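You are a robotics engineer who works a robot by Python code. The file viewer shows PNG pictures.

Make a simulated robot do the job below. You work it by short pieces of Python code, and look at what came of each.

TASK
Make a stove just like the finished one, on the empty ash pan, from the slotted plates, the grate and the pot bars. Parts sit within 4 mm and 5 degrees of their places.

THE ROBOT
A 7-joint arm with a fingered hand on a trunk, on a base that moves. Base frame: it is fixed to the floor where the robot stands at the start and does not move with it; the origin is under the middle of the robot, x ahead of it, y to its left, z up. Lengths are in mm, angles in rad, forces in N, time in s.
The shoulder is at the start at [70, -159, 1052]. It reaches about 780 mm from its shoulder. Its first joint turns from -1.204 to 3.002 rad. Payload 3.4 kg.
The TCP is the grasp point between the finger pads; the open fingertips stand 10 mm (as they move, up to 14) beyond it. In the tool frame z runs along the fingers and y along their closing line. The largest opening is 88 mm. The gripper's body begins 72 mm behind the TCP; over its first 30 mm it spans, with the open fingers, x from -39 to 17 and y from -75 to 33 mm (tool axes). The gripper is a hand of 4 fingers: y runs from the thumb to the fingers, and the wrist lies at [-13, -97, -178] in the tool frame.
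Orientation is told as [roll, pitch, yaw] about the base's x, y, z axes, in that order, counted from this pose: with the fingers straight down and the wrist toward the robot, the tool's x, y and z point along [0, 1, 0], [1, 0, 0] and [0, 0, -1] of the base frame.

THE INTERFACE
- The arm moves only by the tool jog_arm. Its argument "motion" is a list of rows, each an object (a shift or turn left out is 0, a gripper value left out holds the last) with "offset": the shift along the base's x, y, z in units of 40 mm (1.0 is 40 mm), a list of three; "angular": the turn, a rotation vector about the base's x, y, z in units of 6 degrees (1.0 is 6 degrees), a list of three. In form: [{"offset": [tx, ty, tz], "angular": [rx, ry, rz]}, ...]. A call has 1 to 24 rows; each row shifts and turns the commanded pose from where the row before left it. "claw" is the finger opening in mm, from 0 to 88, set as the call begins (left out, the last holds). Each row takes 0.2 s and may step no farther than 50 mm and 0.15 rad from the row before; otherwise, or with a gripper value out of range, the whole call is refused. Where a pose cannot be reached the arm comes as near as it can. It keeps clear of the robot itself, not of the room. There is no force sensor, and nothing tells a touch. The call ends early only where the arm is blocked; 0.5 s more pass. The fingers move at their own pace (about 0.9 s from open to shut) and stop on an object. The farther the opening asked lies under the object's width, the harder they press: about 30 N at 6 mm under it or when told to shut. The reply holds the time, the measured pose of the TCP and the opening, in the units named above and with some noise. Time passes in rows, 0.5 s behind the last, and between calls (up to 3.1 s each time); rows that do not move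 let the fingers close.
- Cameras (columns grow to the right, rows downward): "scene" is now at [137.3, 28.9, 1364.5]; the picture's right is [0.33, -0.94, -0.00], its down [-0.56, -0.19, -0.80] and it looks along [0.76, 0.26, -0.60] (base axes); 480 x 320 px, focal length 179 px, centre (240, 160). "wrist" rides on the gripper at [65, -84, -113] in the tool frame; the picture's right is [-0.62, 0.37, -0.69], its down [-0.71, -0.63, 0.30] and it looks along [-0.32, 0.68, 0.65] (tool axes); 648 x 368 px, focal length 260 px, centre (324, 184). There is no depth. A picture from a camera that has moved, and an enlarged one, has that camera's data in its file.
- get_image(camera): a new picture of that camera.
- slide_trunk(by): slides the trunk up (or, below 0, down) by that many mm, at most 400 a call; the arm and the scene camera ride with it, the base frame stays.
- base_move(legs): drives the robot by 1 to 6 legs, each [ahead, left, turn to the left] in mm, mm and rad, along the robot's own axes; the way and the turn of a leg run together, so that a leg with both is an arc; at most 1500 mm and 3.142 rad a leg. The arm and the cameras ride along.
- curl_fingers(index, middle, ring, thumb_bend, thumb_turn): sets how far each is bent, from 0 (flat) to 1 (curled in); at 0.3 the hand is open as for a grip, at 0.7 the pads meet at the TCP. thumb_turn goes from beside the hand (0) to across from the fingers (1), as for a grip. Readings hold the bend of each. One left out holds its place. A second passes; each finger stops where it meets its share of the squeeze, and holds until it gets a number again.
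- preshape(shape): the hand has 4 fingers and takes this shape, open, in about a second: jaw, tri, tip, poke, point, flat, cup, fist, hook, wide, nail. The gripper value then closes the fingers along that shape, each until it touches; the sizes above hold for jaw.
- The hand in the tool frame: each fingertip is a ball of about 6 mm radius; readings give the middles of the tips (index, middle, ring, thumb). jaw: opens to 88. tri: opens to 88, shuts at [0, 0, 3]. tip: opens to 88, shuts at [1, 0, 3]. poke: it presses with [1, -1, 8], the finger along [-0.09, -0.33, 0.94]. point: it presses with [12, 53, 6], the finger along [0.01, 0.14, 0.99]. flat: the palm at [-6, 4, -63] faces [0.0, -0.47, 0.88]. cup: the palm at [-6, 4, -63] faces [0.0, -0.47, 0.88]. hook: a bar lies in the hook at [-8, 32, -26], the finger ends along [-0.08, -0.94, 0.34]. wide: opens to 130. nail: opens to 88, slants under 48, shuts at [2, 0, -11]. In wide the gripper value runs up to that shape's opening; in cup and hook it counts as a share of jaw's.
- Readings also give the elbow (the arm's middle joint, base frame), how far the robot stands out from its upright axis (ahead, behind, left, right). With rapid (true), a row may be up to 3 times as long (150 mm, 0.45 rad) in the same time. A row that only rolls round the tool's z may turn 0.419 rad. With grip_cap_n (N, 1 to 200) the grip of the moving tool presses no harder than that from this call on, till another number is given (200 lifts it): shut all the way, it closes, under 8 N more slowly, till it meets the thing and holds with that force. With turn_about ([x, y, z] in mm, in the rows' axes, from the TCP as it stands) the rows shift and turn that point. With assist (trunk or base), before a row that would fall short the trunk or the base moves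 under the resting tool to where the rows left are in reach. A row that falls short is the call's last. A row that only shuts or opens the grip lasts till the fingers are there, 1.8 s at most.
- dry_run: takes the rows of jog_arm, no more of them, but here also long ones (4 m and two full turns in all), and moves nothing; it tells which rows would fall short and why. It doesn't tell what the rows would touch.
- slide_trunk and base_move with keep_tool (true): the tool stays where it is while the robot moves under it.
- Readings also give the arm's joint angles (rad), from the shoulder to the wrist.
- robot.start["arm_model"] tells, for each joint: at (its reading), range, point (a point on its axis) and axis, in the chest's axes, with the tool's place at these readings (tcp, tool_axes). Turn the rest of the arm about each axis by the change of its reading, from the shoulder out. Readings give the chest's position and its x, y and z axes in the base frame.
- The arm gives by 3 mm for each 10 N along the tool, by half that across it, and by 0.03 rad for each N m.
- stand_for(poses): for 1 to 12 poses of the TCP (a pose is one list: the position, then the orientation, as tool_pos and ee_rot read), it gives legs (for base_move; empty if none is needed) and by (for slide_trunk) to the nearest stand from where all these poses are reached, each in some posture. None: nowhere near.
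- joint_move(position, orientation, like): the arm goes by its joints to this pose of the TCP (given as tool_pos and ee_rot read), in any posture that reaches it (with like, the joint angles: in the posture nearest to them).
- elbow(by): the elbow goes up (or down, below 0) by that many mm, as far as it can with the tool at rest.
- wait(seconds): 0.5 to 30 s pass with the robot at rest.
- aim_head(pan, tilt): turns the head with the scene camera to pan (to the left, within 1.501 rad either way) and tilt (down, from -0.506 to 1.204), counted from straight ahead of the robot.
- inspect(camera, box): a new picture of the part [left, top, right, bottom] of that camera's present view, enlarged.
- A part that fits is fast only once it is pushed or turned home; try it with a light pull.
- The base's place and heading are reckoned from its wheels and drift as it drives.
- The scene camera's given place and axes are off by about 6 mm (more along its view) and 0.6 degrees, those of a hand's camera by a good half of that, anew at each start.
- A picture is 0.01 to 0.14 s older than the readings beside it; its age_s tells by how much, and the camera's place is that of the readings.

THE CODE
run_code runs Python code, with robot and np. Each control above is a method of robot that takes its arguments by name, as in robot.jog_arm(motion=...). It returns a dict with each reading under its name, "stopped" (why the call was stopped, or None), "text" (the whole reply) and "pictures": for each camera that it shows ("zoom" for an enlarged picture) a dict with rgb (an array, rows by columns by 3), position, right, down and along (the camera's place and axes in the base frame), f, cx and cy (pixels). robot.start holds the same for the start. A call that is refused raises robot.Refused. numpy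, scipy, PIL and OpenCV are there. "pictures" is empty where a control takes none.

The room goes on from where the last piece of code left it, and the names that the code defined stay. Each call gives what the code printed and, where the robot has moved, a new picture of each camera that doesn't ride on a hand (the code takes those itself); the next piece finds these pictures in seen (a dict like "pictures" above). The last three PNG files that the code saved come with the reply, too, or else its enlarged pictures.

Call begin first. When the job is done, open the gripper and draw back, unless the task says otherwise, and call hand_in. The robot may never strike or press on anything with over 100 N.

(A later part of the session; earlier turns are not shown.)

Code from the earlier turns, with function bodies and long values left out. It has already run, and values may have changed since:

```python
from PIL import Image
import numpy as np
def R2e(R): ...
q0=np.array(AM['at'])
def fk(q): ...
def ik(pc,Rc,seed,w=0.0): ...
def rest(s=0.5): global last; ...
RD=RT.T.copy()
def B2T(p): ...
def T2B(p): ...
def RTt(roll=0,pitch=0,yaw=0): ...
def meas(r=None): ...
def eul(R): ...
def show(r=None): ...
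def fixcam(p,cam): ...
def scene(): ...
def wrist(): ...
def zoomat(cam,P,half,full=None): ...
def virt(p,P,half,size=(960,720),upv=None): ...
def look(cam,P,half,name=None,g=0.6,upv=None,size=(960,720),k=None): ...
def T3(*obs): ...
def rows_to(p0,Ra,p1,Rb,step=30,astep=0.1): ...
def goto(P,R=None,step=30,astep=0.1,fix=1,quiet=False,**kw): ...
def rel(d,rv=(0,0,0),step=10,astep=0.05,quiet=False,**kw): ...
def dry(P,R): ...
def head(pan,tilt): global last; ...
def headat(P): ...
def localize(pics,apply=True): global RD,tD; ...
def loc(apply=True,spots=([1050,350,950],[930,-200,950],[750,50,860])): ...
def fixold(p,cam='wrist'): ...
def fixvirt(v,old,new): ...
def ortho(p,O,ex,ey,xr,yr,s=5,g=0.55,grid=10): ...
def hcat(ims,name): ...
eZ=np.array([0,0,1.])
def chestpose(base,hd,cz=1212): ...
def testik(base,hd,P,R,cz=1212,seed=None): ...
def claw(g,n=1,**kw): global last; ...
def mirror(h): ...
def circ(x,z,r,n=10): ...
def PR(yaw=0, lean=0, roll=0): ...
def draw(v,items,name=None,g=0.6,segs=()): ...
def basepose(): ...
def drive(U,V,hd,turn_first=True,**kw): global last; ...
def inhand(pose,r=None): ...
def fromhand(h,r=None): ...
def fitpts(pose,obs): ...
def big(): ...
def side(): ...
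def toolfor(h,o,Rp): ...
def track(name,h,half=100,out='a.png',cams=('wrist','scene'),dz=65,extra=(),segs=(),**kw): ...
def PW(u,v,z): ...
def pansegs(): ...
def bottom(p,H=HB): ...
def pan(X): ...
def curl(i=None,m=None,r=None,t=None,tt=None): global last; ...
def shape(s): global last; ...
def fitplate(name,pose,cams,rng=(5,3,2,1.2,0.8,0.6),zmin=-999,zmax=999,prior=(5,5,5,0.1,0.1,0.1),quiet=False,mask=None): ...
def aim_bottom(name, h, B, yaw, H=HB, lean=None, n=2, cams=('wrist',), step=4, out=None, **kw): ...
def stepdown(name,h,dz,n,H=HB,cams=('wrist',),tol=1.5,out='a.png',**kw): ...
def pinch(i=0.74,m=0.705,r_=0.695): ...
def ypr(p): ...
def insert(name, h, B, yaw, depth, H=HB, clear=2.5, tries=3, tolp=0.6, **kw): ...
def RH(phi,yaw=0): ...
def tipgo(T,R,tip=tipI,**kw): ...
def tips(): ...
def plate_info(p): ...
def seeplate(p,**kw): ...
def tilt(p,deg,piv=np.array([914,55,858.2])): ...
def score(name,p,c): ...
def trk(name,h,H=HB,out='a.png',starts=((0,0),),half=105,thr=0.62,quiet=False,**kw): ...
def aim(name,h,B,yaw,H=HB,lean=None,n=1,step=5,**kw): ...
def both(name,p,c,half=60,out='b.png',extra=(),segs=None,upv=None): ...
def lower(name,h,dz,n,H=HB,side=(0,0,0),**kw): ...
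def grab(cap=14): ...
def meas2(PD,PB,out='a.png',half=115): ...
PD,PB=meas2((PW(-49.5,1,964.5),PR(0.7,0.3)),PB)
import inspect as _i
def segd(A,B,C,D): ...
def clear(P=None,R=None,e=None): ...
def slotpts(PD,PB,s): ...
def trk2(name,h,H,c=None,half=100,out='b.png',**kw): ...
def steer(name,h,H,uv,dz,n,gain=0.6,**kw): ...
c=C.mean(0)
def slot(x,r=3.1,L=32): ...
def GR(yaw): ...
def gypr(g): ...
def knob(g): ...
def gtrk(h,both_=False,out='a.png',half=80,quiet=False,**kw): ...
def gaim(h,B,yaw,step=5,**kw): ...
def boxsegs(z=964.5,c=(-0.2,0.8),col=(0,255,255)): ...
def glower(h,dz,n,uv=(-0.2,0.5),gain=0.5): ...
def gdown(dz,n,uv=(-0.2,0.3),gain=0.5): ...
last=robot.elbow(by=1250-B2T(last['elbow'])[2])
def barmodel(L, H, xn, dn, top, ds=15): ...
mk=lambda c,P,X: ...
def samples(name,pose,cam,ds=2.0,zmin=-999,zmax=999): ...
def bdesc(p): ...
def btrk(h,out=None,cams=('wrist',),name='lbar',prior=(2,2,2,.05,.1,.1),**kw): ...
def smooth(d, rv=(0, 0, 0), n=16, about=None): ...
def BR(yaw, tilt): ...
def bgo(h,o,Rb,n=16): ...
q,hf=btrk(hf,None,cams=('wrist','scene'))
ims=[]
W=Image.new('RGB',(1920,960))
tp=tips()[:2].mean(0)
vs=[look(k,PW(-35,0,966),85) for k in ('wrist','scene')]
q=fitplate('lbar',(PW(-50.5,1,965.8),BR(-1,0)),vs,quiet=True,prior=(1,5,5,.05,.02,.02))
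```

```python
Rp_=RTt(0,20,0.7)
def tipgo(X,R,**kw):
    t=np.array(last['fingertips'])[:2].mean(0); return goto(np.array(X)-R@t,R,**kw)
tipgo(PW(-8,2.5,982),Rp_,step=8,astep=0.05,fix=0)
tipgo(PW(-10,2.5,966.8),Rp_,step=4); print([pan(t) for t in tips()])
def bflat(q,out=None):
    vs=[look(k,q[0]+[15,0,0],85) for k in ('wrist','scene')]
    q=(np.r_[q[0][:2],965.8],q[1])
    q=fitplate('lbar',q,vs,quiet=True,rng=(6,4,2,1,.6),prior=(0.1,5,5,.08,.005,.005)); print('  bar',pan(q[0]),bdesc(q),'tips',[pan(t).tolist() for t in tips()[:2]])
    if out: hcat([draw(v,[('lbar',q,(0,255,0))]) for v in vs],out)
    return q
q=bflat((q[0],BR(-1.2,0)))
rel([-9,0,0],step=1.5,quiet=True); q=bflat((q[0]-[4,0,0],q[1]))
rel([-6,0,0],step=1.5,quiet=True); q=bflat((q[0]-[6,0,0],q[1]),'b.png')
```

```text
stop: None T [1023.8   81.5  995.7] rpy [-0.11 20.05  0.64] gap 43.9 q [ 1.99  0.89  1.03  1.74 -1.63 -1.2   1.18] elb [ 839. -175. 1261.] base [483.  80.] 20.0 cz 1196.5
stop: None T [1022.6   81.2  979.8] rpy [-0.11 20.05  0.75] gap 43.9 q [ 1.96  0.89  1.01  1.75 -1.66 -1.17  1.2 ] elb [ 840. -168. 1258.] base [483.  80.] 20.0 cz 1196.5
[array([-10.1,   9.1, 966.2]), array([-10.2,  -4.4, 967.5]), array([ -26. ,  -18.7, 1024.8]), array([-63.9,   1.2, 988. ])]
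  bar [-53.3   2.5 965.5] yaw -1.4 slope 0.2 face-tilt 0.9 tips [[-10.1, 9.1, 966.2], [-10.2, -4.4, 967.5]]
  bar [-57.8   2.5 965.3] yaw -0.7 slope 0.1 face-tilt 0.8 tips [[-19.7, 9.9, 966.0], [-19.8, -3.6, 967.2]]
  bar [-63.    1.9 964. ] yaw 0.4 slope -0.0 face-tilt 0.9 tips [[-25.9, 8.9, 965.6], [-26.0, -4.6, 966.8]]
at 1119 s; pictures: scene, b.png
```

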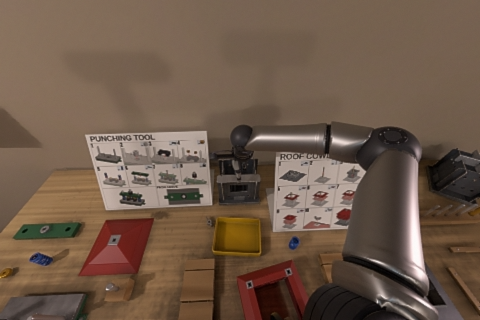

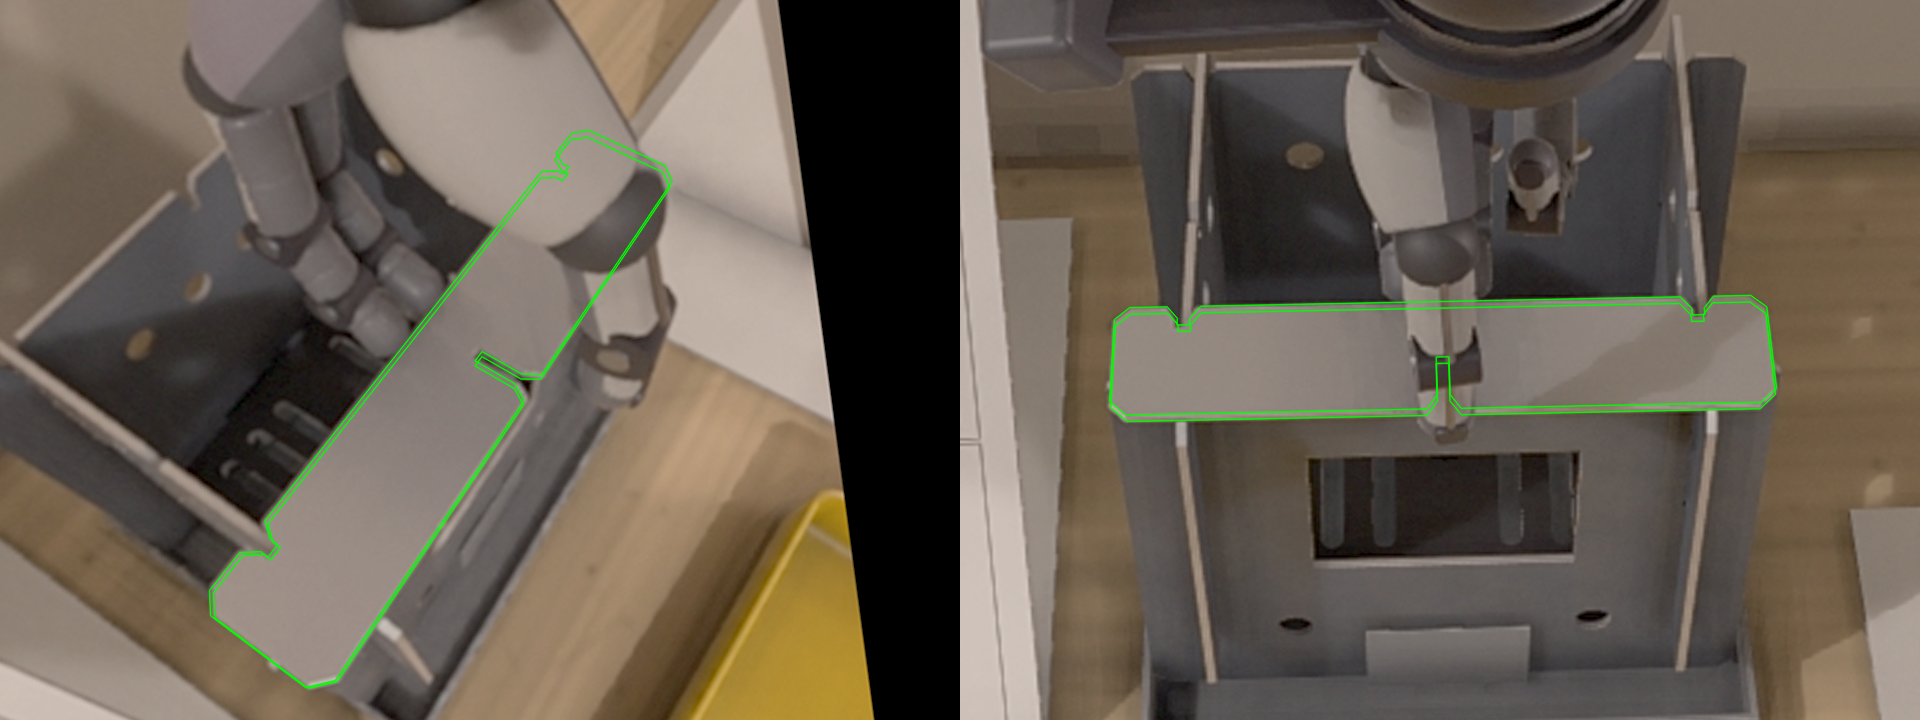

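```python
rel([-5,0,0],step=1.2,quiet=True); q=bflat((q[0]-[5,0,0],q[1]))
rel([-4,0,0],step=1.2,quiet=True); q=bflat((q[0]-[4,0,0],q[1]))
rel([5,0,0],step=2,quiet=True); rel([0,0,35],step=6,quiet=True)
q=bflat(q,'b.png')
print([ (j['range']) for j in robot.start['arm_model']['joints']] if 'joints' in robot.start['arm_model'] else robot.start['arm_model'])
for base,hd in [((483,80),20),((400,80),20),((340,80),20),((340,160),20),((340,80),0),((340,200),0),((400,0),40)]:
    for ph in (-70,-45):
        testik(base,hd,PW(-61,-11,968),RTt(0,ph,0.7),seed=[1.4,0.7,1.4,2.2,-2.6,-1.0,2.0])
    testik(base,hd,PW(0,-11,975),RTt(0,-5,0.7),seed=[1.6,0.9,1.4,1.7,-2.1,-1.2,1.3])
```

```text
bar [-69.3   1.7 965.3] yaw 0.7 slope 0.3 face-tilt 1.1 tips [[-31.9, 8.8, 966.2], [-32.0, -4.7, 967.4]]
  bar [-73.7   2.1 965.8] yaw 1.3 slope 0.4 face-tilt 1.0 tips [[-36.3, 9.9, 965.8], [-36.4, -3.6, 967.0]]
  bar [-72.7   2.  965.1] yaw 1.5 slope 0.4 face-tilt 1.2 tips [[-33.2, 11.2, 1000.4], [-33.3, -2.3, 1001.7]]
{'at': [2.8393, -0.22794, -0.66131, 1.97693, -2.03296, 0.73897, 1.89333], 'range': [[-1.15192, 2.96706], [-0.40143, 2.56563], [-2.56563, 2.56563], [0.03491, 2.51327], [-2.86234, 2.86234], [-2.00713, 2.00713], [-3.00197, 3.00197]], 'point': [[69.6, -91.2, 0.4], [69.6, -157.8, 0.4], [93.9, -138.8, 78.5], [173.4, -111.4, 257.6], [247.5, -172.0, 237.8], [369.9, -299.1, 146.2], [403.0, -299.1, 102.3]], 'axis': [[0.0, -1.0, 0.0009], [0.9548, -0.0003, -0.2973], [0.2896, 0.2269, 0.9299], [0.5333, 0.7685, -0.3536], [0.6157, -0.6393, -0.4607], [0.757, 0.3176, 0.571], [0.6024, -0.0008, -0.7982]], 'slides': [False, False, False, False, False, False, False], 'tcp': [466.9, -286.7, -31.5], 'tool_axes': [[-0.0001, 1.0, -0.0011], [1.0, 0.0001, 0.0007], [0.0007, -0.0011, -1.0]]}
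(483, 80) 20 [997.639  67.856 968.   ] err 38.6 [ 1.84  0.09  0.15  2.09 -2.85 -2.    2.99] elb [ 869.   30. 1259.] wr [814.  64. 973.]
(483, 80) 20 [997.639  67.856 968.   ] err 1.5 [ 2.03  0.17  0.16  2.28 -2.85 -1.72  2.99] elb [ 862.    5. 1309.] wr [ 804.   55. 1026.]
(483, 80) 20 [1058.634   68.601  975.   ] err 0.0 [ 1.56  1.07  1.35  1.97 -2.41 -1.2   1.46] elb [ 831. -208. 1206.] wr [ 947.   55. 1144.]
(400, 80) 20 [997.639  67.856 968.   ] err 16.0 [ 1.74  0.09  0.11  1.78 -2.85 -1.93  2.99] elb [ 790.   31. 1231.] wr [797.  70. 941.]
(400, 80) 20 [997.639  67.856 968.   ] err 4.4 [ 2.05  0.14  0.08  2.01 -2.85 -1.43  2.99] elb [ 775.   11. 1315.] wr [ 803.   58. 1026.]
(400, 80) 20 [1058.634   68.601  975.   ] err 0.0 [ 1.56  0.92  1.36  1.58 -2.29 -1.03  1.27] elb [ 770. -172. 1206.] wr [ 947.   55. 1144.]
(340, 80) 20 [997.639  67.856 968.   ] err 15.7 [ 1.71  0.08  0.06  1.55 -2.85 -1.73  2.99] elb [ 730.   31. 1223.] wr [797.  70. 940.]
(340, 80) 20 [997.639  67.856 968.   ] err 5.2 [ 2.01  0.12  0.03  1.78 -2.85 -1.23  2.99] elb [ 718.   15. 1304.] wr [ 804.   59. 1026.]
(340, 80) 20 [1058.634   68.601  975.   ] err 0.0 [ 1.54  0.76  1.38  1.22 -2.16 -0.91  1.07] elb [ 727. -131. 1201.] wr [ 947.   55. 1144.]
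(340, 160) 20 [997.639  67.856 968.   ] err 41.4 [ 1.73  0.19 -0.    1.6  -2.85 -1.74  2.99] elb [ 736.   81. 1228.] wr [799.  99. 942.]
(340, 160) 20 [997.639  67.856 968.   ] err 30.5 [ 2.04  0.2  -0.06  1.83 -2.85 -1.23  2.99] elb [ 720.   70. 1311.] wr [ 806.   91. 1030.]
(340, 160) 20 [1058.634   68.601  975.   ] err 0.0 [ 1.54  0.96  1.38  1.28 -2.11 -0.84  0.94] elb [ 705. -101. 1203.] wr [ 947.   55. 1144.]
(340, 80) 0 [997.639  67.856 968.   ] err 4.1 [ 1.64 -0.31  0.06  1.27 -2.85 -1.53  2.99] elb [ 677.    9. 1201.] wr [798.  57. 938.]
(340, 80) 0 [997.639  67.856 968.   ] err 0.0 [ 1.92 -0.18  0.23  1.51 -2.85 -1.08  2.88] elb [ 677.  -21. 1280.] wr [ 804.   53. 1025.]
(340, 80) 0 [1058.634   68.601  975.   ] err 0.0 [ 1.48  0.11  1.45  0.69 -2.03 -0.84  0.8 ] elb [ 689.  -81. 1185.] wr [ 947.   55. 1144.]
(340, 200) 0 [997.639  67.856 968.   ] err 40.5 [ 1.67 -0.16 -0.    1.37 -2.85 -1.57  2.99] elb [ 687.   85. 1211.] wr [800.  98. 940.]
(340, 200) 0 [997.639  67.856 968.   ] err 30.6 [ 1.97 -0.12  0.04  1.6  -2.85 -1.06  2.99] elb [ 677.   77. 1293.] wr [ 806.   91. 1030.]
(340, 200) 0 [1058.634   68.601  975.   ] err 0.0 [ 1.49  0.43  1.47  0.88 -1.97 -0.78  0.65] elb [ 675.  -47. 1187.] wr [ 947.   55. 1144.]
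(400, 0) 40 [997.639  67.856 968.   ] err 8.2 [ 1.76  0.39  0.1   1.86 -2.85 -2.    2.99] elb [ 821.   12. 1234.] wr [801.  57. 944.]
(400, 0) 40 [997.639  67.856 968.   ] err 0.0 [ 2.07  0.51  0.07  2.09 -2.85 -1.57  2.87] elb [ 816.  -32. 1306.] wr [ 804.   53. 1025.]
(400, 0) 40 [1058.634   68.601  975.   ] err 0.0 [ 1.57  1.24  1.35  1.71 -2.34 -1.14  1.4 ] elb [ 809. -197. 1207.] wr [ 947.   55. 1144.]
at 1124 s; pictures: scene, b.png
```

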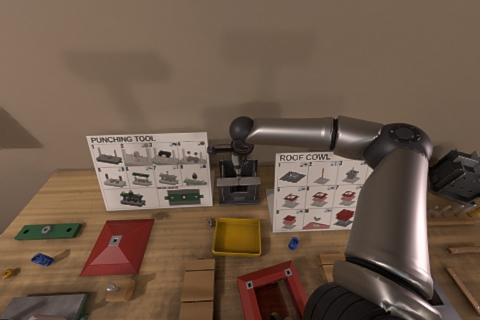

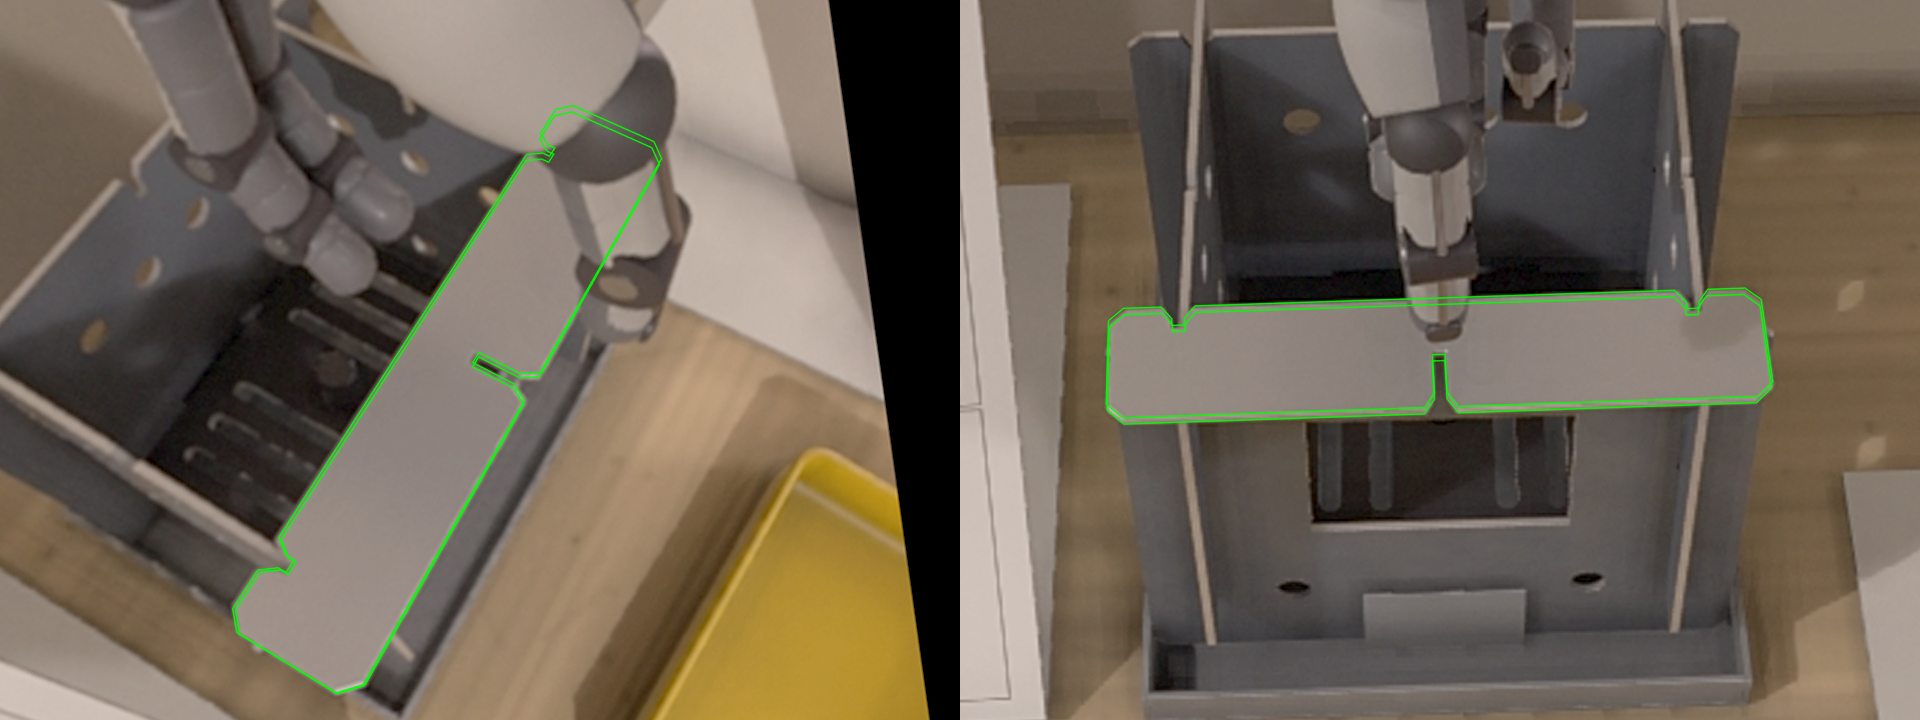

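```python
LIM=np.array(robot.start['arm_model']['range'])
def pathik(base,hd,poses,seed,cz=1200):
    c,Rz=chestpose(base,hd,cz); q=np.array(seed,float); out=[]
    for P,R in poses:
        q,e=ik(Rz.T@(np.array(P)-c),Rz.T@R,q,0.05); pts=fk(q)[2]@Rz.T+c
        out.append((e,np.minimum(q-LIM[:,0],LIM[:,1]-q).min(),q.copy(),pts[3],pts[5]))
    return out
poses=[(PW(-61,-11,968),RTt(0,-72,0.7)),(PW(-61,-11,995),RTt(0,-55,0.7)),(PW(-50,-11,1005),RTt(0,-30,0.7)),(PW(0,-11,1000),RTt(0,-8,0.7)),(PW(0,-11,972),RTt(0,-8,0.7))]
for base,hd in [((400,80),20),((360,80),20),((360,160),20),((360,160),0),((360,0),20),((360,-40),35)]:
    for nm,seed in (('flip',[1.5,0.7,1.2,1.8,0.3,1.6,-0.3]),('norm',[1.6,0.3,0.3,1.7,-2.7,-1.6,2.8])):
        o=pathik(base,hd,poses,seed)
        print(base,hd,nm,'err %.1f'%max(x[0] for x in o),'margin %.2f'%min(x[1] for x in o),o[0][2].round(2),o[0][3].round(),o[-1][2].round(2),o[-1][3].round())
```

```text
(400, 80) 20 flip err 0.0 margin 0.08 [ 1.61  0.58  0.5   1.8  -0.37  1.93 -0.58] [ 796.  -94. 1185.] [ 2.03  0.75  0.69  1.62  0.96  0.78 -1.55] [ 772. -141. 1277.]
(400, 80) 20 norm err 16.2 margin 0.01 [ 1.76  0.09  0.11  1.79 -2.85 -1.96  2.99] [ 789.   31. 1225.] [ 2.24 -0.01 -0.16  1.62 -2.62 -0.15  2.89] [ 743.   34. 1353.]
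(360, 80) 20 flip err 0.0 margin 0.22 [ 1.59  0.59  0.55  1.65 -0.38  1.79 -0.57] [ 755.  -96. 1180.] [ 1.92  0.7   0.77  1.4   1.06  0.72 -1.72] [ 742. -125. 1260.]
(360, 80) 20 norm err 16.3 margin 0.01 [ 1.74  0.08  0.07  1.64 -2.85 -1.83  2.99] [ 749.   32. 1220.] [ 2.12  0.41  0.28  1.4  -1.88 -0.43  1.66] [ 736.  -63. 1313.]
(360, 160) 20 flip err 0.0 margin 0.27 [ 1.63  0.8   0.46  1.71 -0.54  1.74 -0.5 ] [ 738.  -74. 1188.] [ 2.11  0.78  0.47  1.46  1.11  0.52 -1.73] [ 723.  -76. 1286.]
(360, 160) 20 norm err 42.7 margin 0.01 [ 1.76  0.19  0.01  1.7  -2.85 -1.84  2.99] [ 756.   81. 1226.] [ 1.94  0.94  0.81  1.46 -2.11 -0.68  1.25] [ 719. -105. 1247.]
(360, 160) 0 flip err 0.0 margin 0.42 [ 1.55  0.36  0.6   1.49 -0.5   1.59 -0.52] [ 697.  -81. 1171.] [ 1.76  0.37  0.95  1.12  1.26  0.62 -2.06] [ 697.  -78. 1236.]
(360, 160) 0 norm err 30.0 margin 0.01 [ 1.71 -0.21  0.05  1.46 -2.85 -1.67  2.99] [ 704.   61. 1210.] [ 1.77  0.37  0.95  1.12 -1.88 -0.61  1.08] [ 697.  -78. 1236.]
(360, 0) 20 flip err 0.0 margin 0.22 [ 1.53  0.38  0.64  1.52 -0.25  1.79 -0.64] [ 758. -116. 1167.] [ 1.76  0.54  1.02  1.25  1.04  0.87 -1.74] [ 757. -155. 1233.]
(360, 0) 20 norm err 0.0 margin 0.01 [ 1.7  -0.01  0.17  1.52 -2.85 -1.78  2.91] [ 741.  -22. 1209.] [ 1.97  0.35  0.56  1.25 -1.84 -0.63  1.55] [ 748. -114. 1282.]
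(360, -40) 35 flip err 0.0 margin 0.11 [ 1.56  0.6   0.6   1.61 -0.2   1.89 -0.63] [ 787. -111. 1174.] [ 1.86  0.83  0.9   1.41  0.98  0.93 -1.62] [ 783. -170. 1242.]
(360, -40) 35 norm err 0.0 margin 0.01 [ 1.72  0.25  0.18  1.62 -2.85 -1.88  2.9 ] [ 768.  -25. 1212.] [ 2.09  0.6   0.41  1.41 -1.94 -0.68  1.7 ] [ 772. -125. 1297.]
at 1124 s; pictures: none, as the robot has not moved
```

```python
rel([0,0,50],step=15,quiet=True)
goto([930,160,1110],RTt(0,0,15),step=25,fix=0)
drive(230,160,0,turn_first=False)
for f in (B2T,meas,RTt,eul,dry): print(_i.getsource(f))
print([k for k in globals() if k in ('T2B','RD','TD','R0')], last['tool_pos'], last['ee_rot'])
```

```text
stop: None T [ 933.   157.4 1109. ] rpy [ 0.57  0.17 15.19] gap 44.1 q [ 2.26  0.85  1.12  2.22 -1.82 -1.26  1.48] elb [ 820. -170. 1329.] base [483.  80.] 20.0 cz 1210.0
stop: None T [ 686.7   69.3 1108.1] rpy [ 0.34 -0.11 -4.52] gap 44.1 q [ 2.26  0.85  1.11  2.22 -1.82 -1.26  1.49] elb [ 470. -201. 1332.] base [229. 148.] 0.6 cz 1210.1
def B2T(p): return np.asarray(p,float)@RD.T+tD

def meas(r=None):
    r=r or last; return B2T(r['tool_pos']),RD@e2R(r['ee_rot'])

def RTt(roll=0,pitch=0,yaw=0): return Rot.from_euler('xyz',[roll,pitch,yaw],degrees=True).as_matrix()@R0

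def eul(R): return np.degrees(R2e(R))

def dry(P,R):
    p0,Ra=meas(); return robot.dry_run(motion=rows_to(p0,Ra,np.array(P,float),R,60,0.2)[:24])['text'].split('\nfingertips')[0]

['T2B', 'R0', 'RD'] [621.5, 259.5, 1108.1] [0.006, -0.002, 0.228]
at 1131 s; pictures: scene
```

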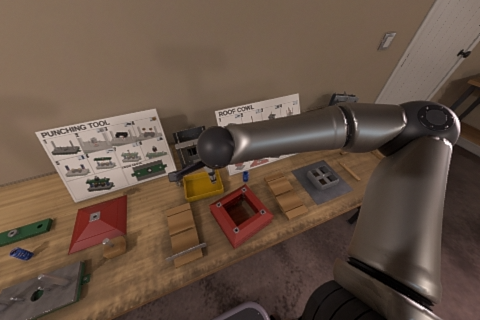

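```python
bp,bh=basepose(); Pt=np.array([745,85,1105.]); Rt=RTt(0,-25,0.7)
o=pathik(bp,np.degrees(bh),[(Pt,Rt)],[2.0,0.6,0.8,2.0,0.6,1.3,-1.0],cz=1210)[0]; print(o)
print([k for k in last.keys()])
q0=np.array(last['joints'] if 'joints' in last else last['joint_angles']); c,Rz=chestpose(bp,np.degrees(bh),1210)
for t in np.linspace(0,1,9):
    f=fk(q0*(1-t)+o[2]*t); print((Rz@f[0]+c).round(),(Rz@f[2][5]+c).round())
```

```text
(np.float64(1.09084204586992e-05), np.float64(0.24283610863111926), array([ 2.285,  0.739,  0.871,  2.27 ,  0.666,  1.124, -1.286]), array([ 481.463, -179.39 , 1341.952]), array([ 582.22 ,   70.513, 1225.116]))
['stopped', 'text', 't', 'tool_pos', 'ee_rot', 'finger_gap', 'shape', 'bend', 'fingertips', 'joint angles', 'elbow', 'trunk travel left (down, up)', 'robot x, y, heading', 'stands out', 'chest position', 'chest axes', 'head pan, tilt', 'pictures']
Traceback (most recent call last):
  File "code172", line 4, in <module>
    q0=np.array(last['joints'] if 'joints' in last else last['joint_angles']); c,Rz=chestpose(bp,np.degrees(bh),1210)
                                                        ~~~~^^^^^^^^^^^^^^^^
KeyError: 'joint_angles'
at 1131 s; pictures: none, as the robot has not moved
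```

```python
q0=np.array(last['joint angles']); c,Rz=chestpose(bp,np.degrees(bh),1210)
for t in np.linspace(0,1,9):
    f=fk(q0*(1-t)+o[2]*t); print((Rz@f[0]+c).round(),(Rz@f[2][5]+c).round())
print(T2B(Pt),R2e(RD.T@Rt))
```

```text
[ 699. -134. 1178.] [ 602. -147. 1356.]
[ 714.  -81. 1211.] [ 596. -151. 1361.]
[ 729.  -42. 1271.] [ 590. -155. 1365.]
[ 732.  -22. 1350.] [ 584. -159. 1370.]
[ 710.  -20. 1434.] [ 578. -162. 1375.]
[ 657.  -30. 1504.] [ 571. -166. 1380.]
[ 581.  -40. 1541.] [ 564. -169. 1385.]
[ 502.  -42. 1536.] [ 557. -171. 1390.]
[ 444.  -29. 1490.] [ 550. -174. 1395.]
[ 672.378  292.043 1105.   ] [ 0.    -0.436  0.319]
at 1131 s; pictures: none, as the robot has not moved
```

```python
q0=np.array(robot.start['arm_model']['at'])
qa=np.array(last['joint angles'])
for t in np.linspace(0,1,9):
    f=fk(qa*(1-t)+o[2]*t); print((Rz@f[0]+c).round(),(Rz@f[2][5]+c).round())
```

```text
[ 684.   72. 1111.] [ 586.   66. 1288.]
[ 632.  130. 1093.] [ 586.   67. 1280.]
[ 594.  184. 1105.] [ 586.   69. 1272.]
[ 583.  228. 1137.] [ 586.   70. 1264.]
[ 604.  254. 1171.] [ 585.   70. 1256.]
[ 651.  254. 1191.] [ 585.   71. 1248.]
[ 706.  224. 1185.] [ 584.   71. 1240.]
[ 744.  164. 1152.] [ 583.   71. 1233.]
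[ 745.   85. 1105.] [ 582.   71. 1225.]
at 1131 s; pictures: none, as the robot has not moved
```

```python
last=robot.joint_move(position=[float(x) for x in T2B(Pt)],orientation=[float(x) for x in R2e(RD.T@Rt)],like=[float(x) for x in o[2]]); show()
drive(360,150,0)
headat(PW(-100,0,900)); loc(); show()
print(dry(PW(-120,-11,990),RTt(0,-72,0.7)))
```

```text
stop: None T [ 746.1   84.9 1104.5] rpy [ -0.06 -25.04   0.58] gap 44.1 q [ 2.31  0.71  0.85  2.27  0.67  1.12 -1.26] elb [ 480. -176. 1348.] base [229. 148.] 0.6 cz 1211.1
stop: None T [ 878.7   87.4 1104.3] rpy [ -0.   -24.98   0.41] gap 44.1 q [ 2.31  0.71  0.85  2.27  0.67  1.12 -1.25] elb [ 615. -169. 1349.] base [361. 148.] 0.6 cz 1209.9
localize: dyaw -0.47 deg, d -2.4 -3.9; inliers 382 of 644, med 0.35
stop: None T [ 876.6   84.3 1105. ] rpy [ -0.  -25.1  -0. ] gap 44.1 q [ 2.31  0.71  0.85  2.27  0.67  1.12 -1.25] elb [ 611. -170. 1349.] base [360. 148.] 0.2 cz 1211.3
every row is in reach
at 1137 s; pictures: scene, 2107_zoom.png, 2108_zoom.png, 2109_zoom.png
```

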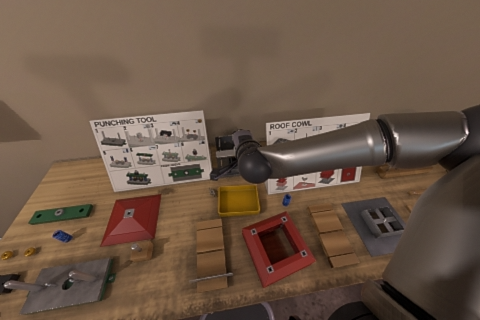

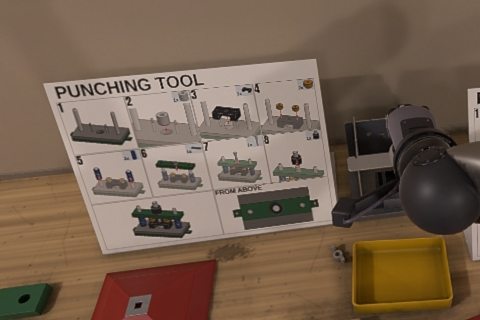

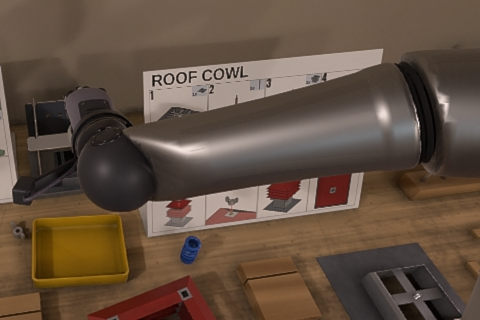

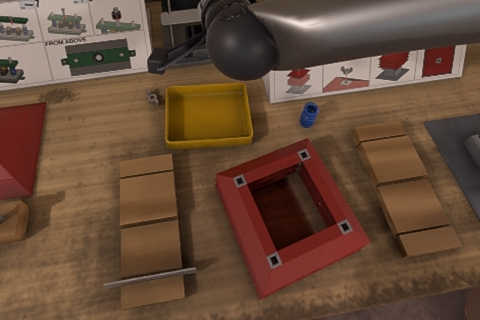

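```python
claw(30)
Rq=RTt(0,-66,1.2)
goto(PW(-110,-10.5,1030),Rq,step=20,astep=0.08,fix=0); clear()
goto(PW(-92,-10.5,972),Rq,step=10); clear(); print([pan(t) for t in tips()])
headat(PW(-70,0,950))
q=bflat((PW(-73,2,965.8),BR(1.4,0)),'b.png')
v=look('scene',[790,70,930],130,'a.png')
```

```text
stop: None T [ 948.3   68.9 1029. ] rpy [  0.57 -66.23   0.63] gap 31.9 q [ 1.74  0.53  0.65  1.91 -0.47  1.6  -0.72] elb [ 681. -131. 1229.] base [360. 148.] 0.2 cz 1211.5
  wrist [ 747.   52. 1012.] elb [ 681. -131. 1229.] forearm-board [290, 216, 418, 334] cam-board [280, 214, 341, 249] cam [786. 131. 978.]
stop: None T [966.5  67.1 972.5] rpy [ -0.11 -65.43   1.72] gap 31.9 q [ 1.59  0.44  0.64  1.69 -0.5   1.57 -0.62] elb [ 693. -110. 1192.] base [360. 148.] 0.2 cz 1211.5
  wrist [765.  48. 958.] elb [ 693. -110. 1192.] forearm-board [283, 176, 416, 298] cam-board [288, 187, 344, 210] cam [803. 127. 923.]
[array([-80.6,  -4.6, 989.5]), array([-81.6, -18.2, 990.7]), array([-136.1,  -33.4,  986.5]), array([-99.7, -11.4, 951.4])]
  bar [-73.9   2.  962.4] yaw 1.2 slope 0.1 face-tilt 7.7 tips [[-80.5, -4.6, 989.4], [-81.5, -18.2, 990.6]]
at 1144 s; pictures: scene, b.png, a.png
```

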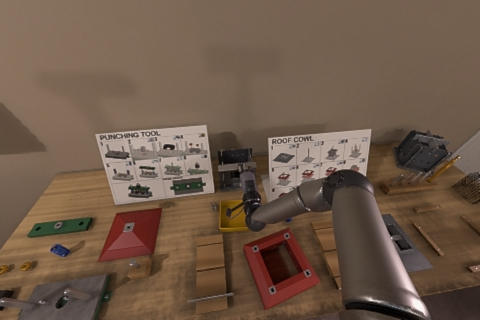

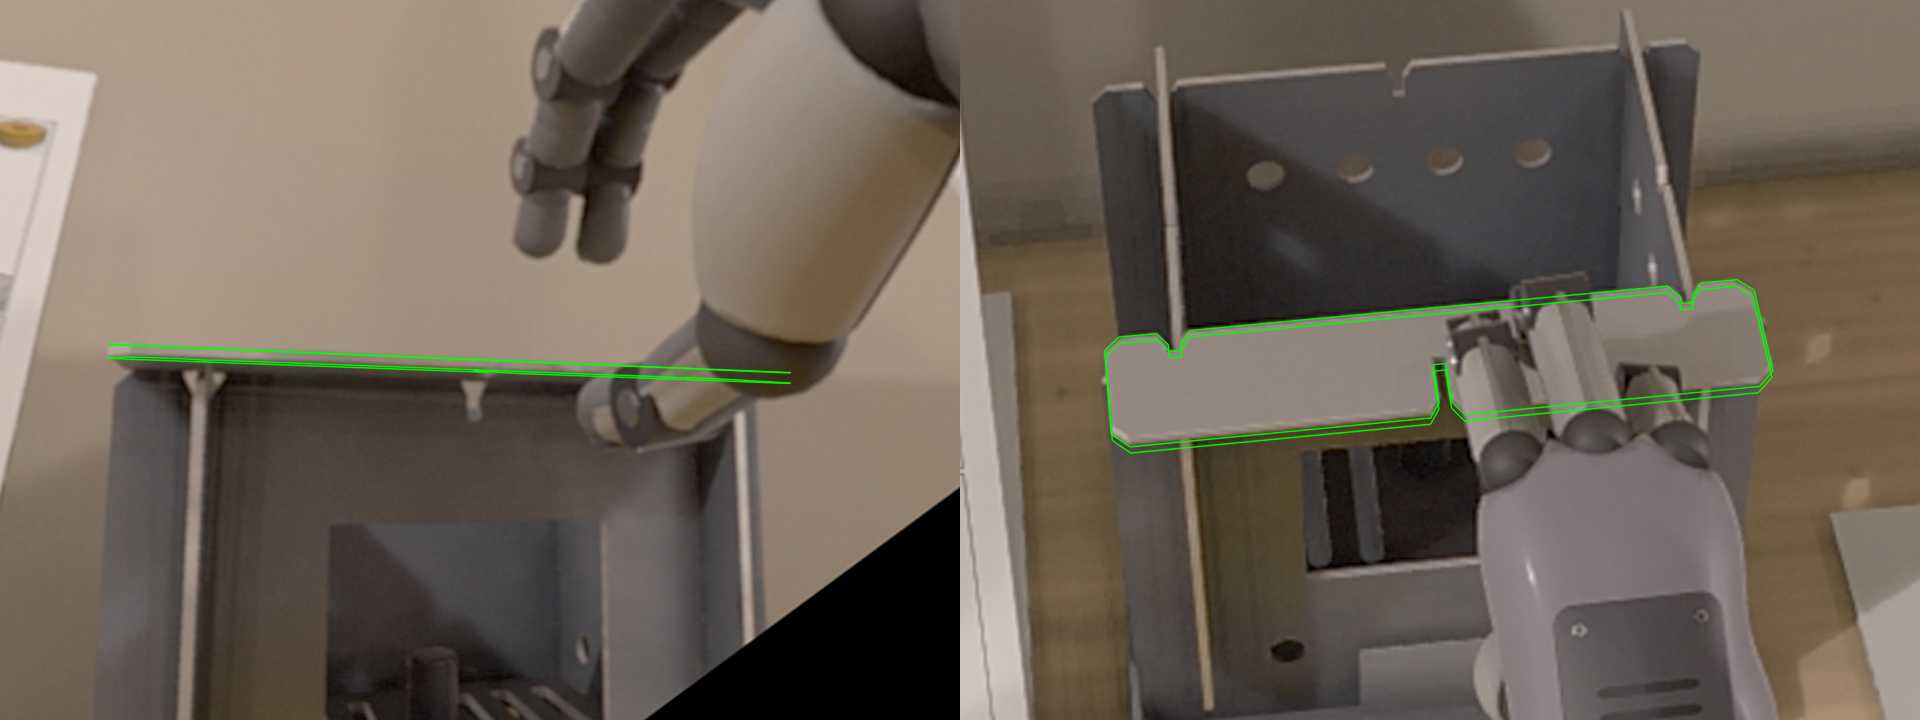

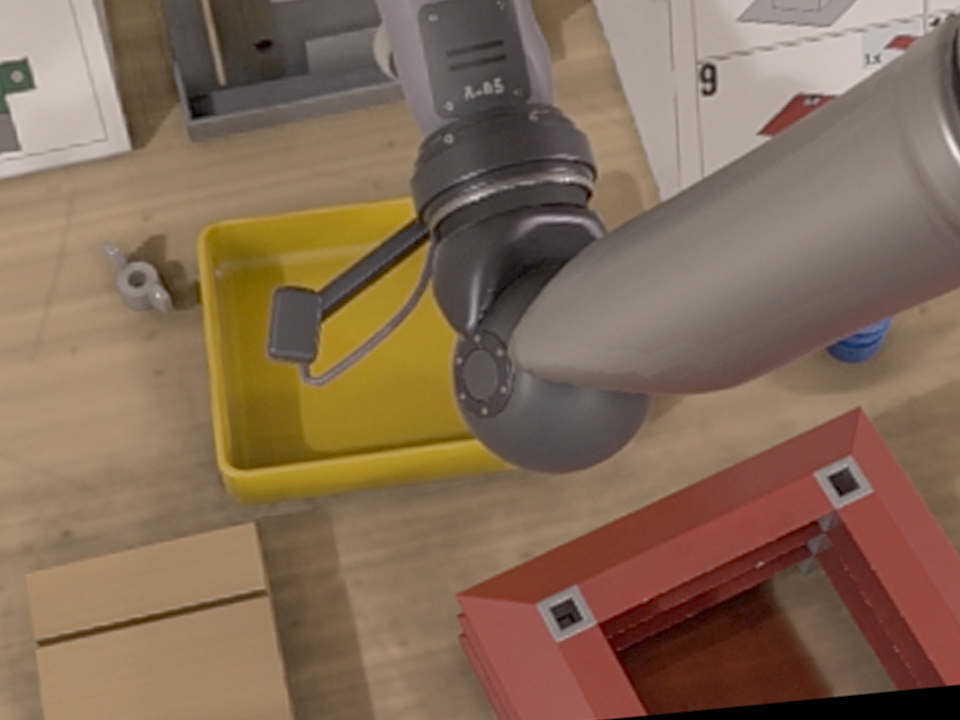

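```python
a=look('wrist',PW(-55,10,930),85); b=look('scene',PW(-50,0,950),85)
qn=(PW(-73,2,965.8),BR(1.4,0))
D1_=fitplate('door',PD,[a],prior=(3,3,3,.01,.01,.01),zmin=-135,zmax=-6); print(pan(D1_[0]),pan(PD[0]))
qs=fitplate('lbar',qn,[b],quiet=True,rng=(3,2,1,.6),prior=(0.02,5,5,.08,.001,.001)); print(pan(qs[0]),bdesc(qs))
hcat([draw(v,[('lbar',qn,(0,255,0)),('door',PD,(255,255,0))]) for v in (a,b)],'b.png')
```

```text
door top [1015.    81.9  960.5] yaw,lean,roll [1.08 0.39 0.01] n [220] med 0.08
[-43.5   2.8 960.5] [-49.6   1.4 964.2]
[-73.8   2.2 965.8] yaw 1.1 slope 0.0 face-tilt 0.3
at 1144 s; pictures: b.png
```

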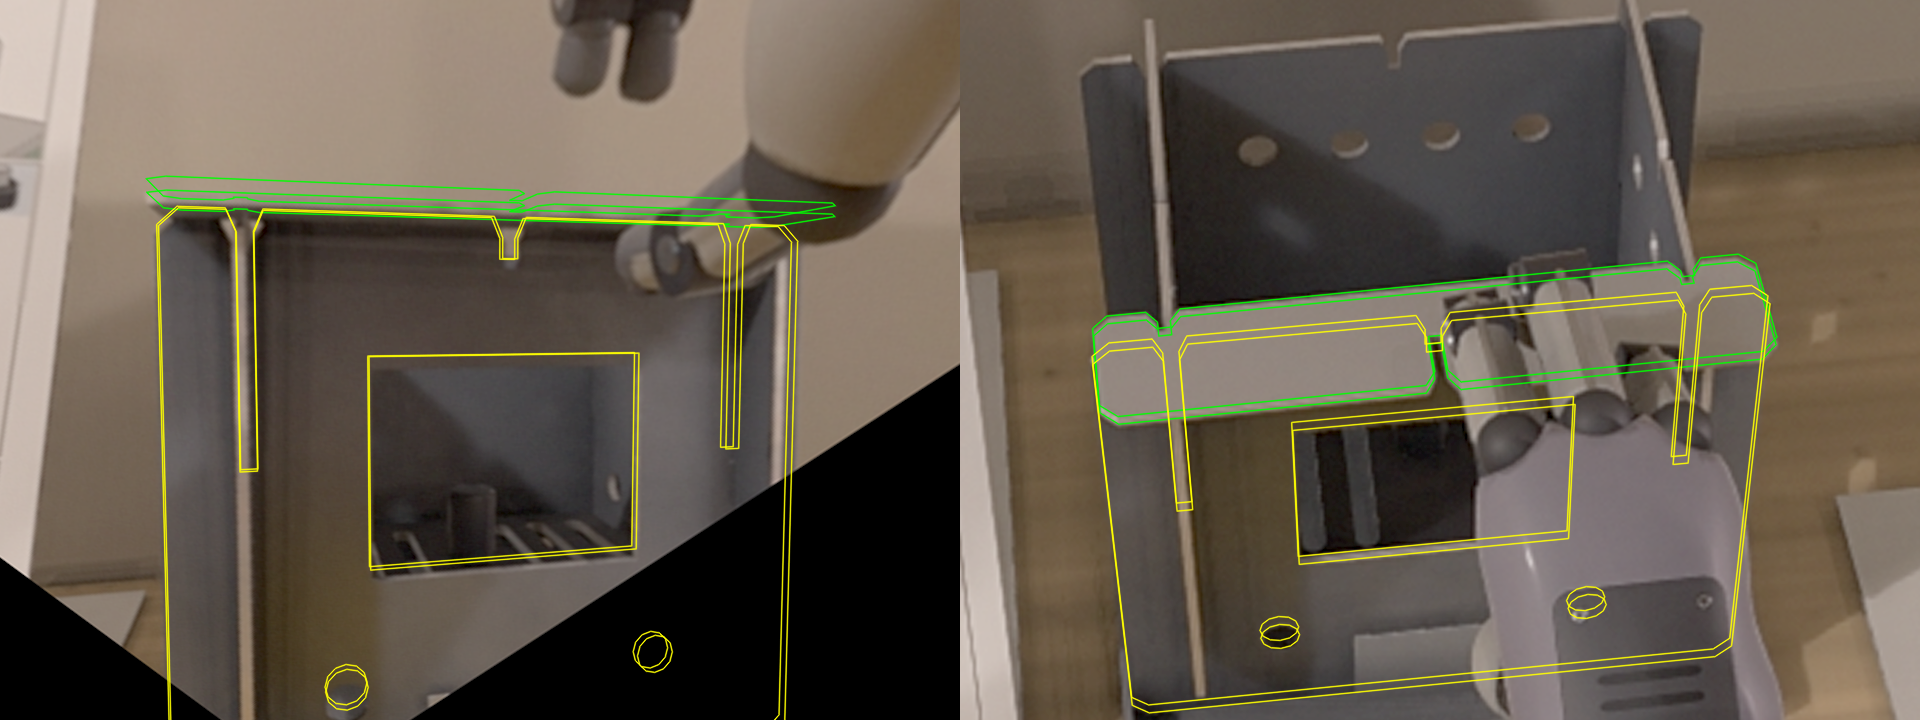

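```python
def tipsegs(v,col=(255,0,255)):
    out=[]
    for t in tips()[[0,1,3]]:
        d=t-v['position']; d/=np.linalg.norm(d); e1=np.cross(d,eZ); e1/=np.linalg.norm(e1); e2=np.cross(d,e1)
        out.append(([t+6*(np.cos(k)*e1+np.sin(k)*e2) for k in np.radians(np.arange(0,361,20))],col))
    return out
goto(PW(-70,-10.5,966),Rq,step=4,fix=0); rest(0.5); clear(); print([pan(t) for t in tips()])
a=look('wrist',PW(-55,10,940),70); b=look('scene',PW(-60,0,960),60)
D1_=fitplate('door',D1_,[a],prior=(3,3,3,.01,.01,.01),zmin=-135,zmax=-6); print(pan(D1_[0]),pan(PD[0]))
hcat([draw(v,[('lbar',qs,(0,255,0))]+([('door',D1_,(255,255,0))] if v is a else []),segs=tipsegs(v)) for v in (a,b)],'b.png')
```

```text
stop: None T [987.7  68.5 965.6] rpy [ -0.17 -66.     1.14] gap 31.9 q [ 1.56  0.4   0.65  1.58 -0.48  1.52 -0.6 ] elb [ 693. -100. 1185.] base [360. 148.] 0.2 cz 1211.5
  wrist [786.  52. 949.] elb [ 694.  -98. 1185.] forearm-board [271, 158, 399, 277] cam-board [280, 179, 328, 187] cam [825. 130. 915.]
[array([-59.5,  -3.7, 982.8]), array([-60.7, -17.3, 984. ]), array([-115.3,  -31.9,  979.3]), array([-78.3, -10.3, 944.6])]
door top [1013.1   81.4  960.4] yaw,lean,roll [ 0.2   0.03 -0.  ] n [203] med 0.1
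[-45.4   2.4 960.4] [-49.6   1.4 964.2]
at 1147 s; pictures: scene, b.png
```

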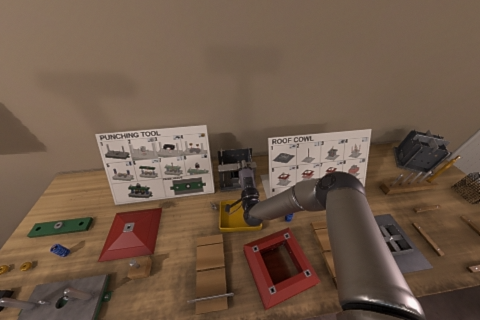

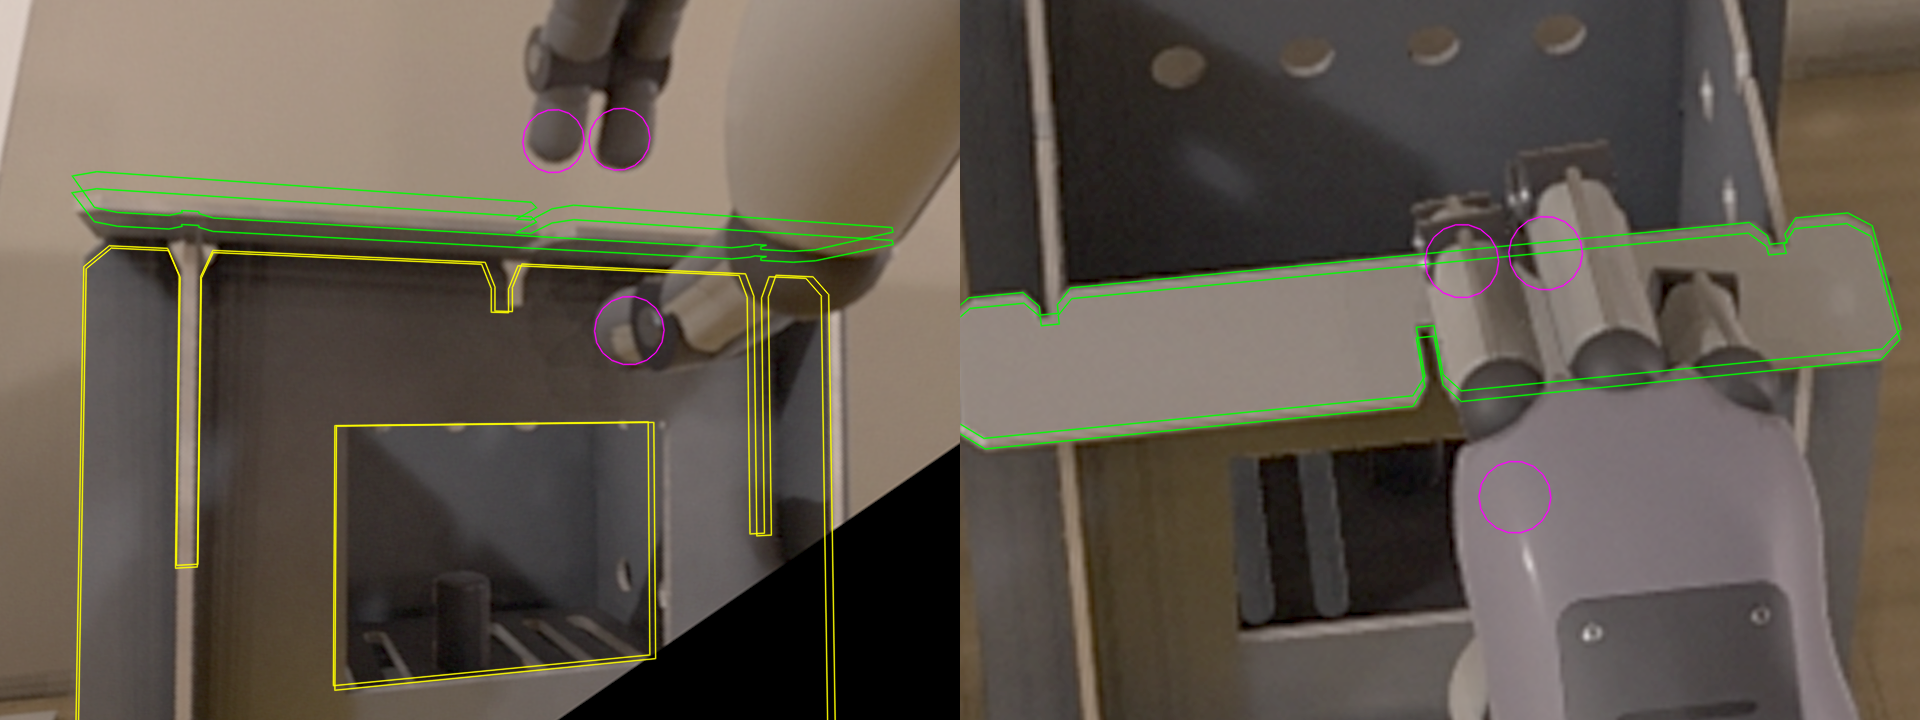

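```python
goto(PW(-58.5,-10.5,964),Rq,step=3,fix=0)
claw(14,2,grip_cap_n=14); print([pan(t) for t in tips()]); clear()
a=look('wrist',PW(-55,0,950),55); b=look('scene',PW(-60,0,960),60)
qw=(qs[0]+[3,1,-3.8],qs[1])
hcat([draw(a,[('lbar',qw,(0,255,0))],segs=tipsegs(a),g=0.45),draw(b,[('lbar',qs,(0,255,0))],segs=tipsegs(b))],'b.png')
```

```text
stop: None T [1001.7   67.9  964.4] rpy [ -0.34 -66.     1.37] gap 31.9 q [ 1.54  0.38  0.66  1.51 -0.47  1.49 -0.57] elb [ 700.  -95. 1180.] base [360. 148.] 0.2 cz 1211.5
[array([-49. ,  -3.8, 975.1]), array([-48.3, -17.5, 975.2]), array([-101.2,  -32.4,  978.1]), array([-59.9, -11.3, 950.9])]
  wrist [800.  51. 948.] elb [ 700.  -95. 1180.] forearm-board [260, 147, 387, 266] cam-board [272, 174, 316, 175] cam [839. 130. 914.]
at 1150 s; pictures: scene, b.png
```

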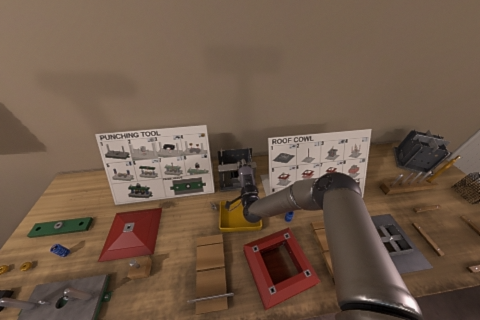

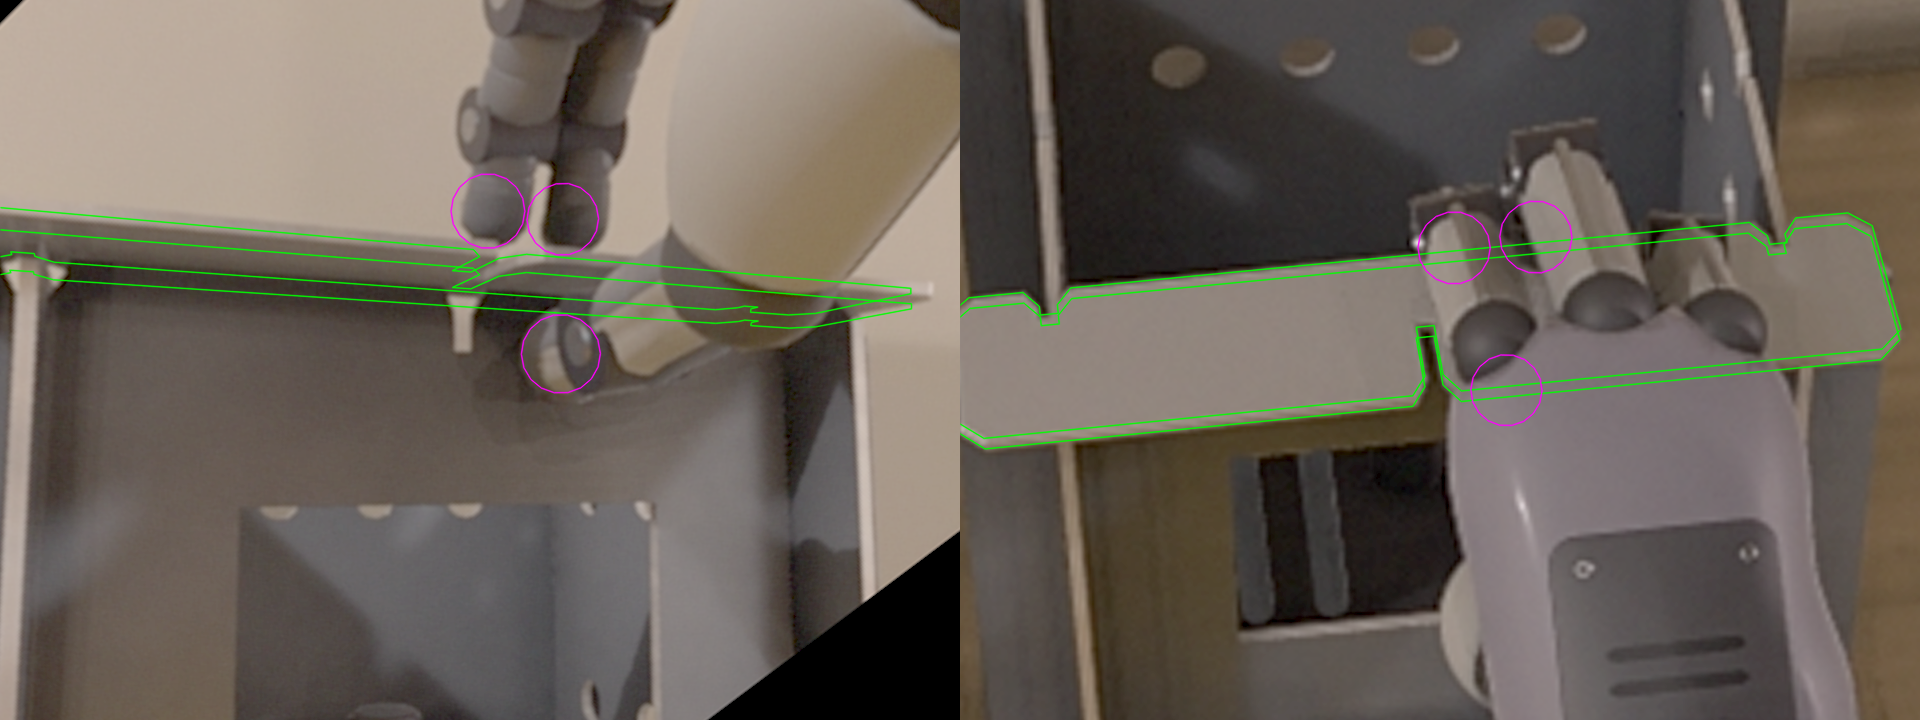

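```python
rel([-1,0,1.2],step=1,quiet=True)
r=claw(0,3,grip_cap_n=14); rest(0.5); r=curl(r=0.97); print('grip',r['fingertips'],r['bend']); print([pan(t) for t in tips()])
a1=look('wrist',PW(-55,0,960),70); b1=look('scene',PW(-60,0,965),85)
smooth([0,0,8],n=6); print(last['fingertips'])
a2=look('wrist',PW(-55,0,965),70); b2=look('scene',PW(-60,0,965),85)
hcat([draw(a1,[],g=0.45),draw(b1,[])],'b.png'); hcat([draw(a2,[],g=0.45),draw(b2,[])],'c.png')
```

```text
grip [[7.9, 4.5, 2.8], [-6.6, 5.2, 2.2], [-20.8, -9.6, -50.2], [-0.2, -4.8, 2.6]] [0.7, 0.7, 0.98, 0.71, 1.0]
[array([-54.4,  -1.4, 968.7]), array([-54.6, -15.9, 969.6]), array([-108.4,  -30.5,  977.2]), array([-58.3,  -9.5, 960.3])]
stop: None T [998.9  69.4 971.8] rpy [ -0.17 -66.06   1.26] gap 0.1 q [ 1.57  0.39  0.66  1.55 -0.47  1.49 -0.59] elb [ 696.  -99. 1187.] base [360. 148.] 0.2 cz 1211.5
[[7.9, 4.5, 2.8], [-6.2, 5.0, 4.0], [-20.8, -9.6, -50.2], [-0.2, -4.8, 2.6]]
at 1155 s; pictures: scene, b.png, c.png
```

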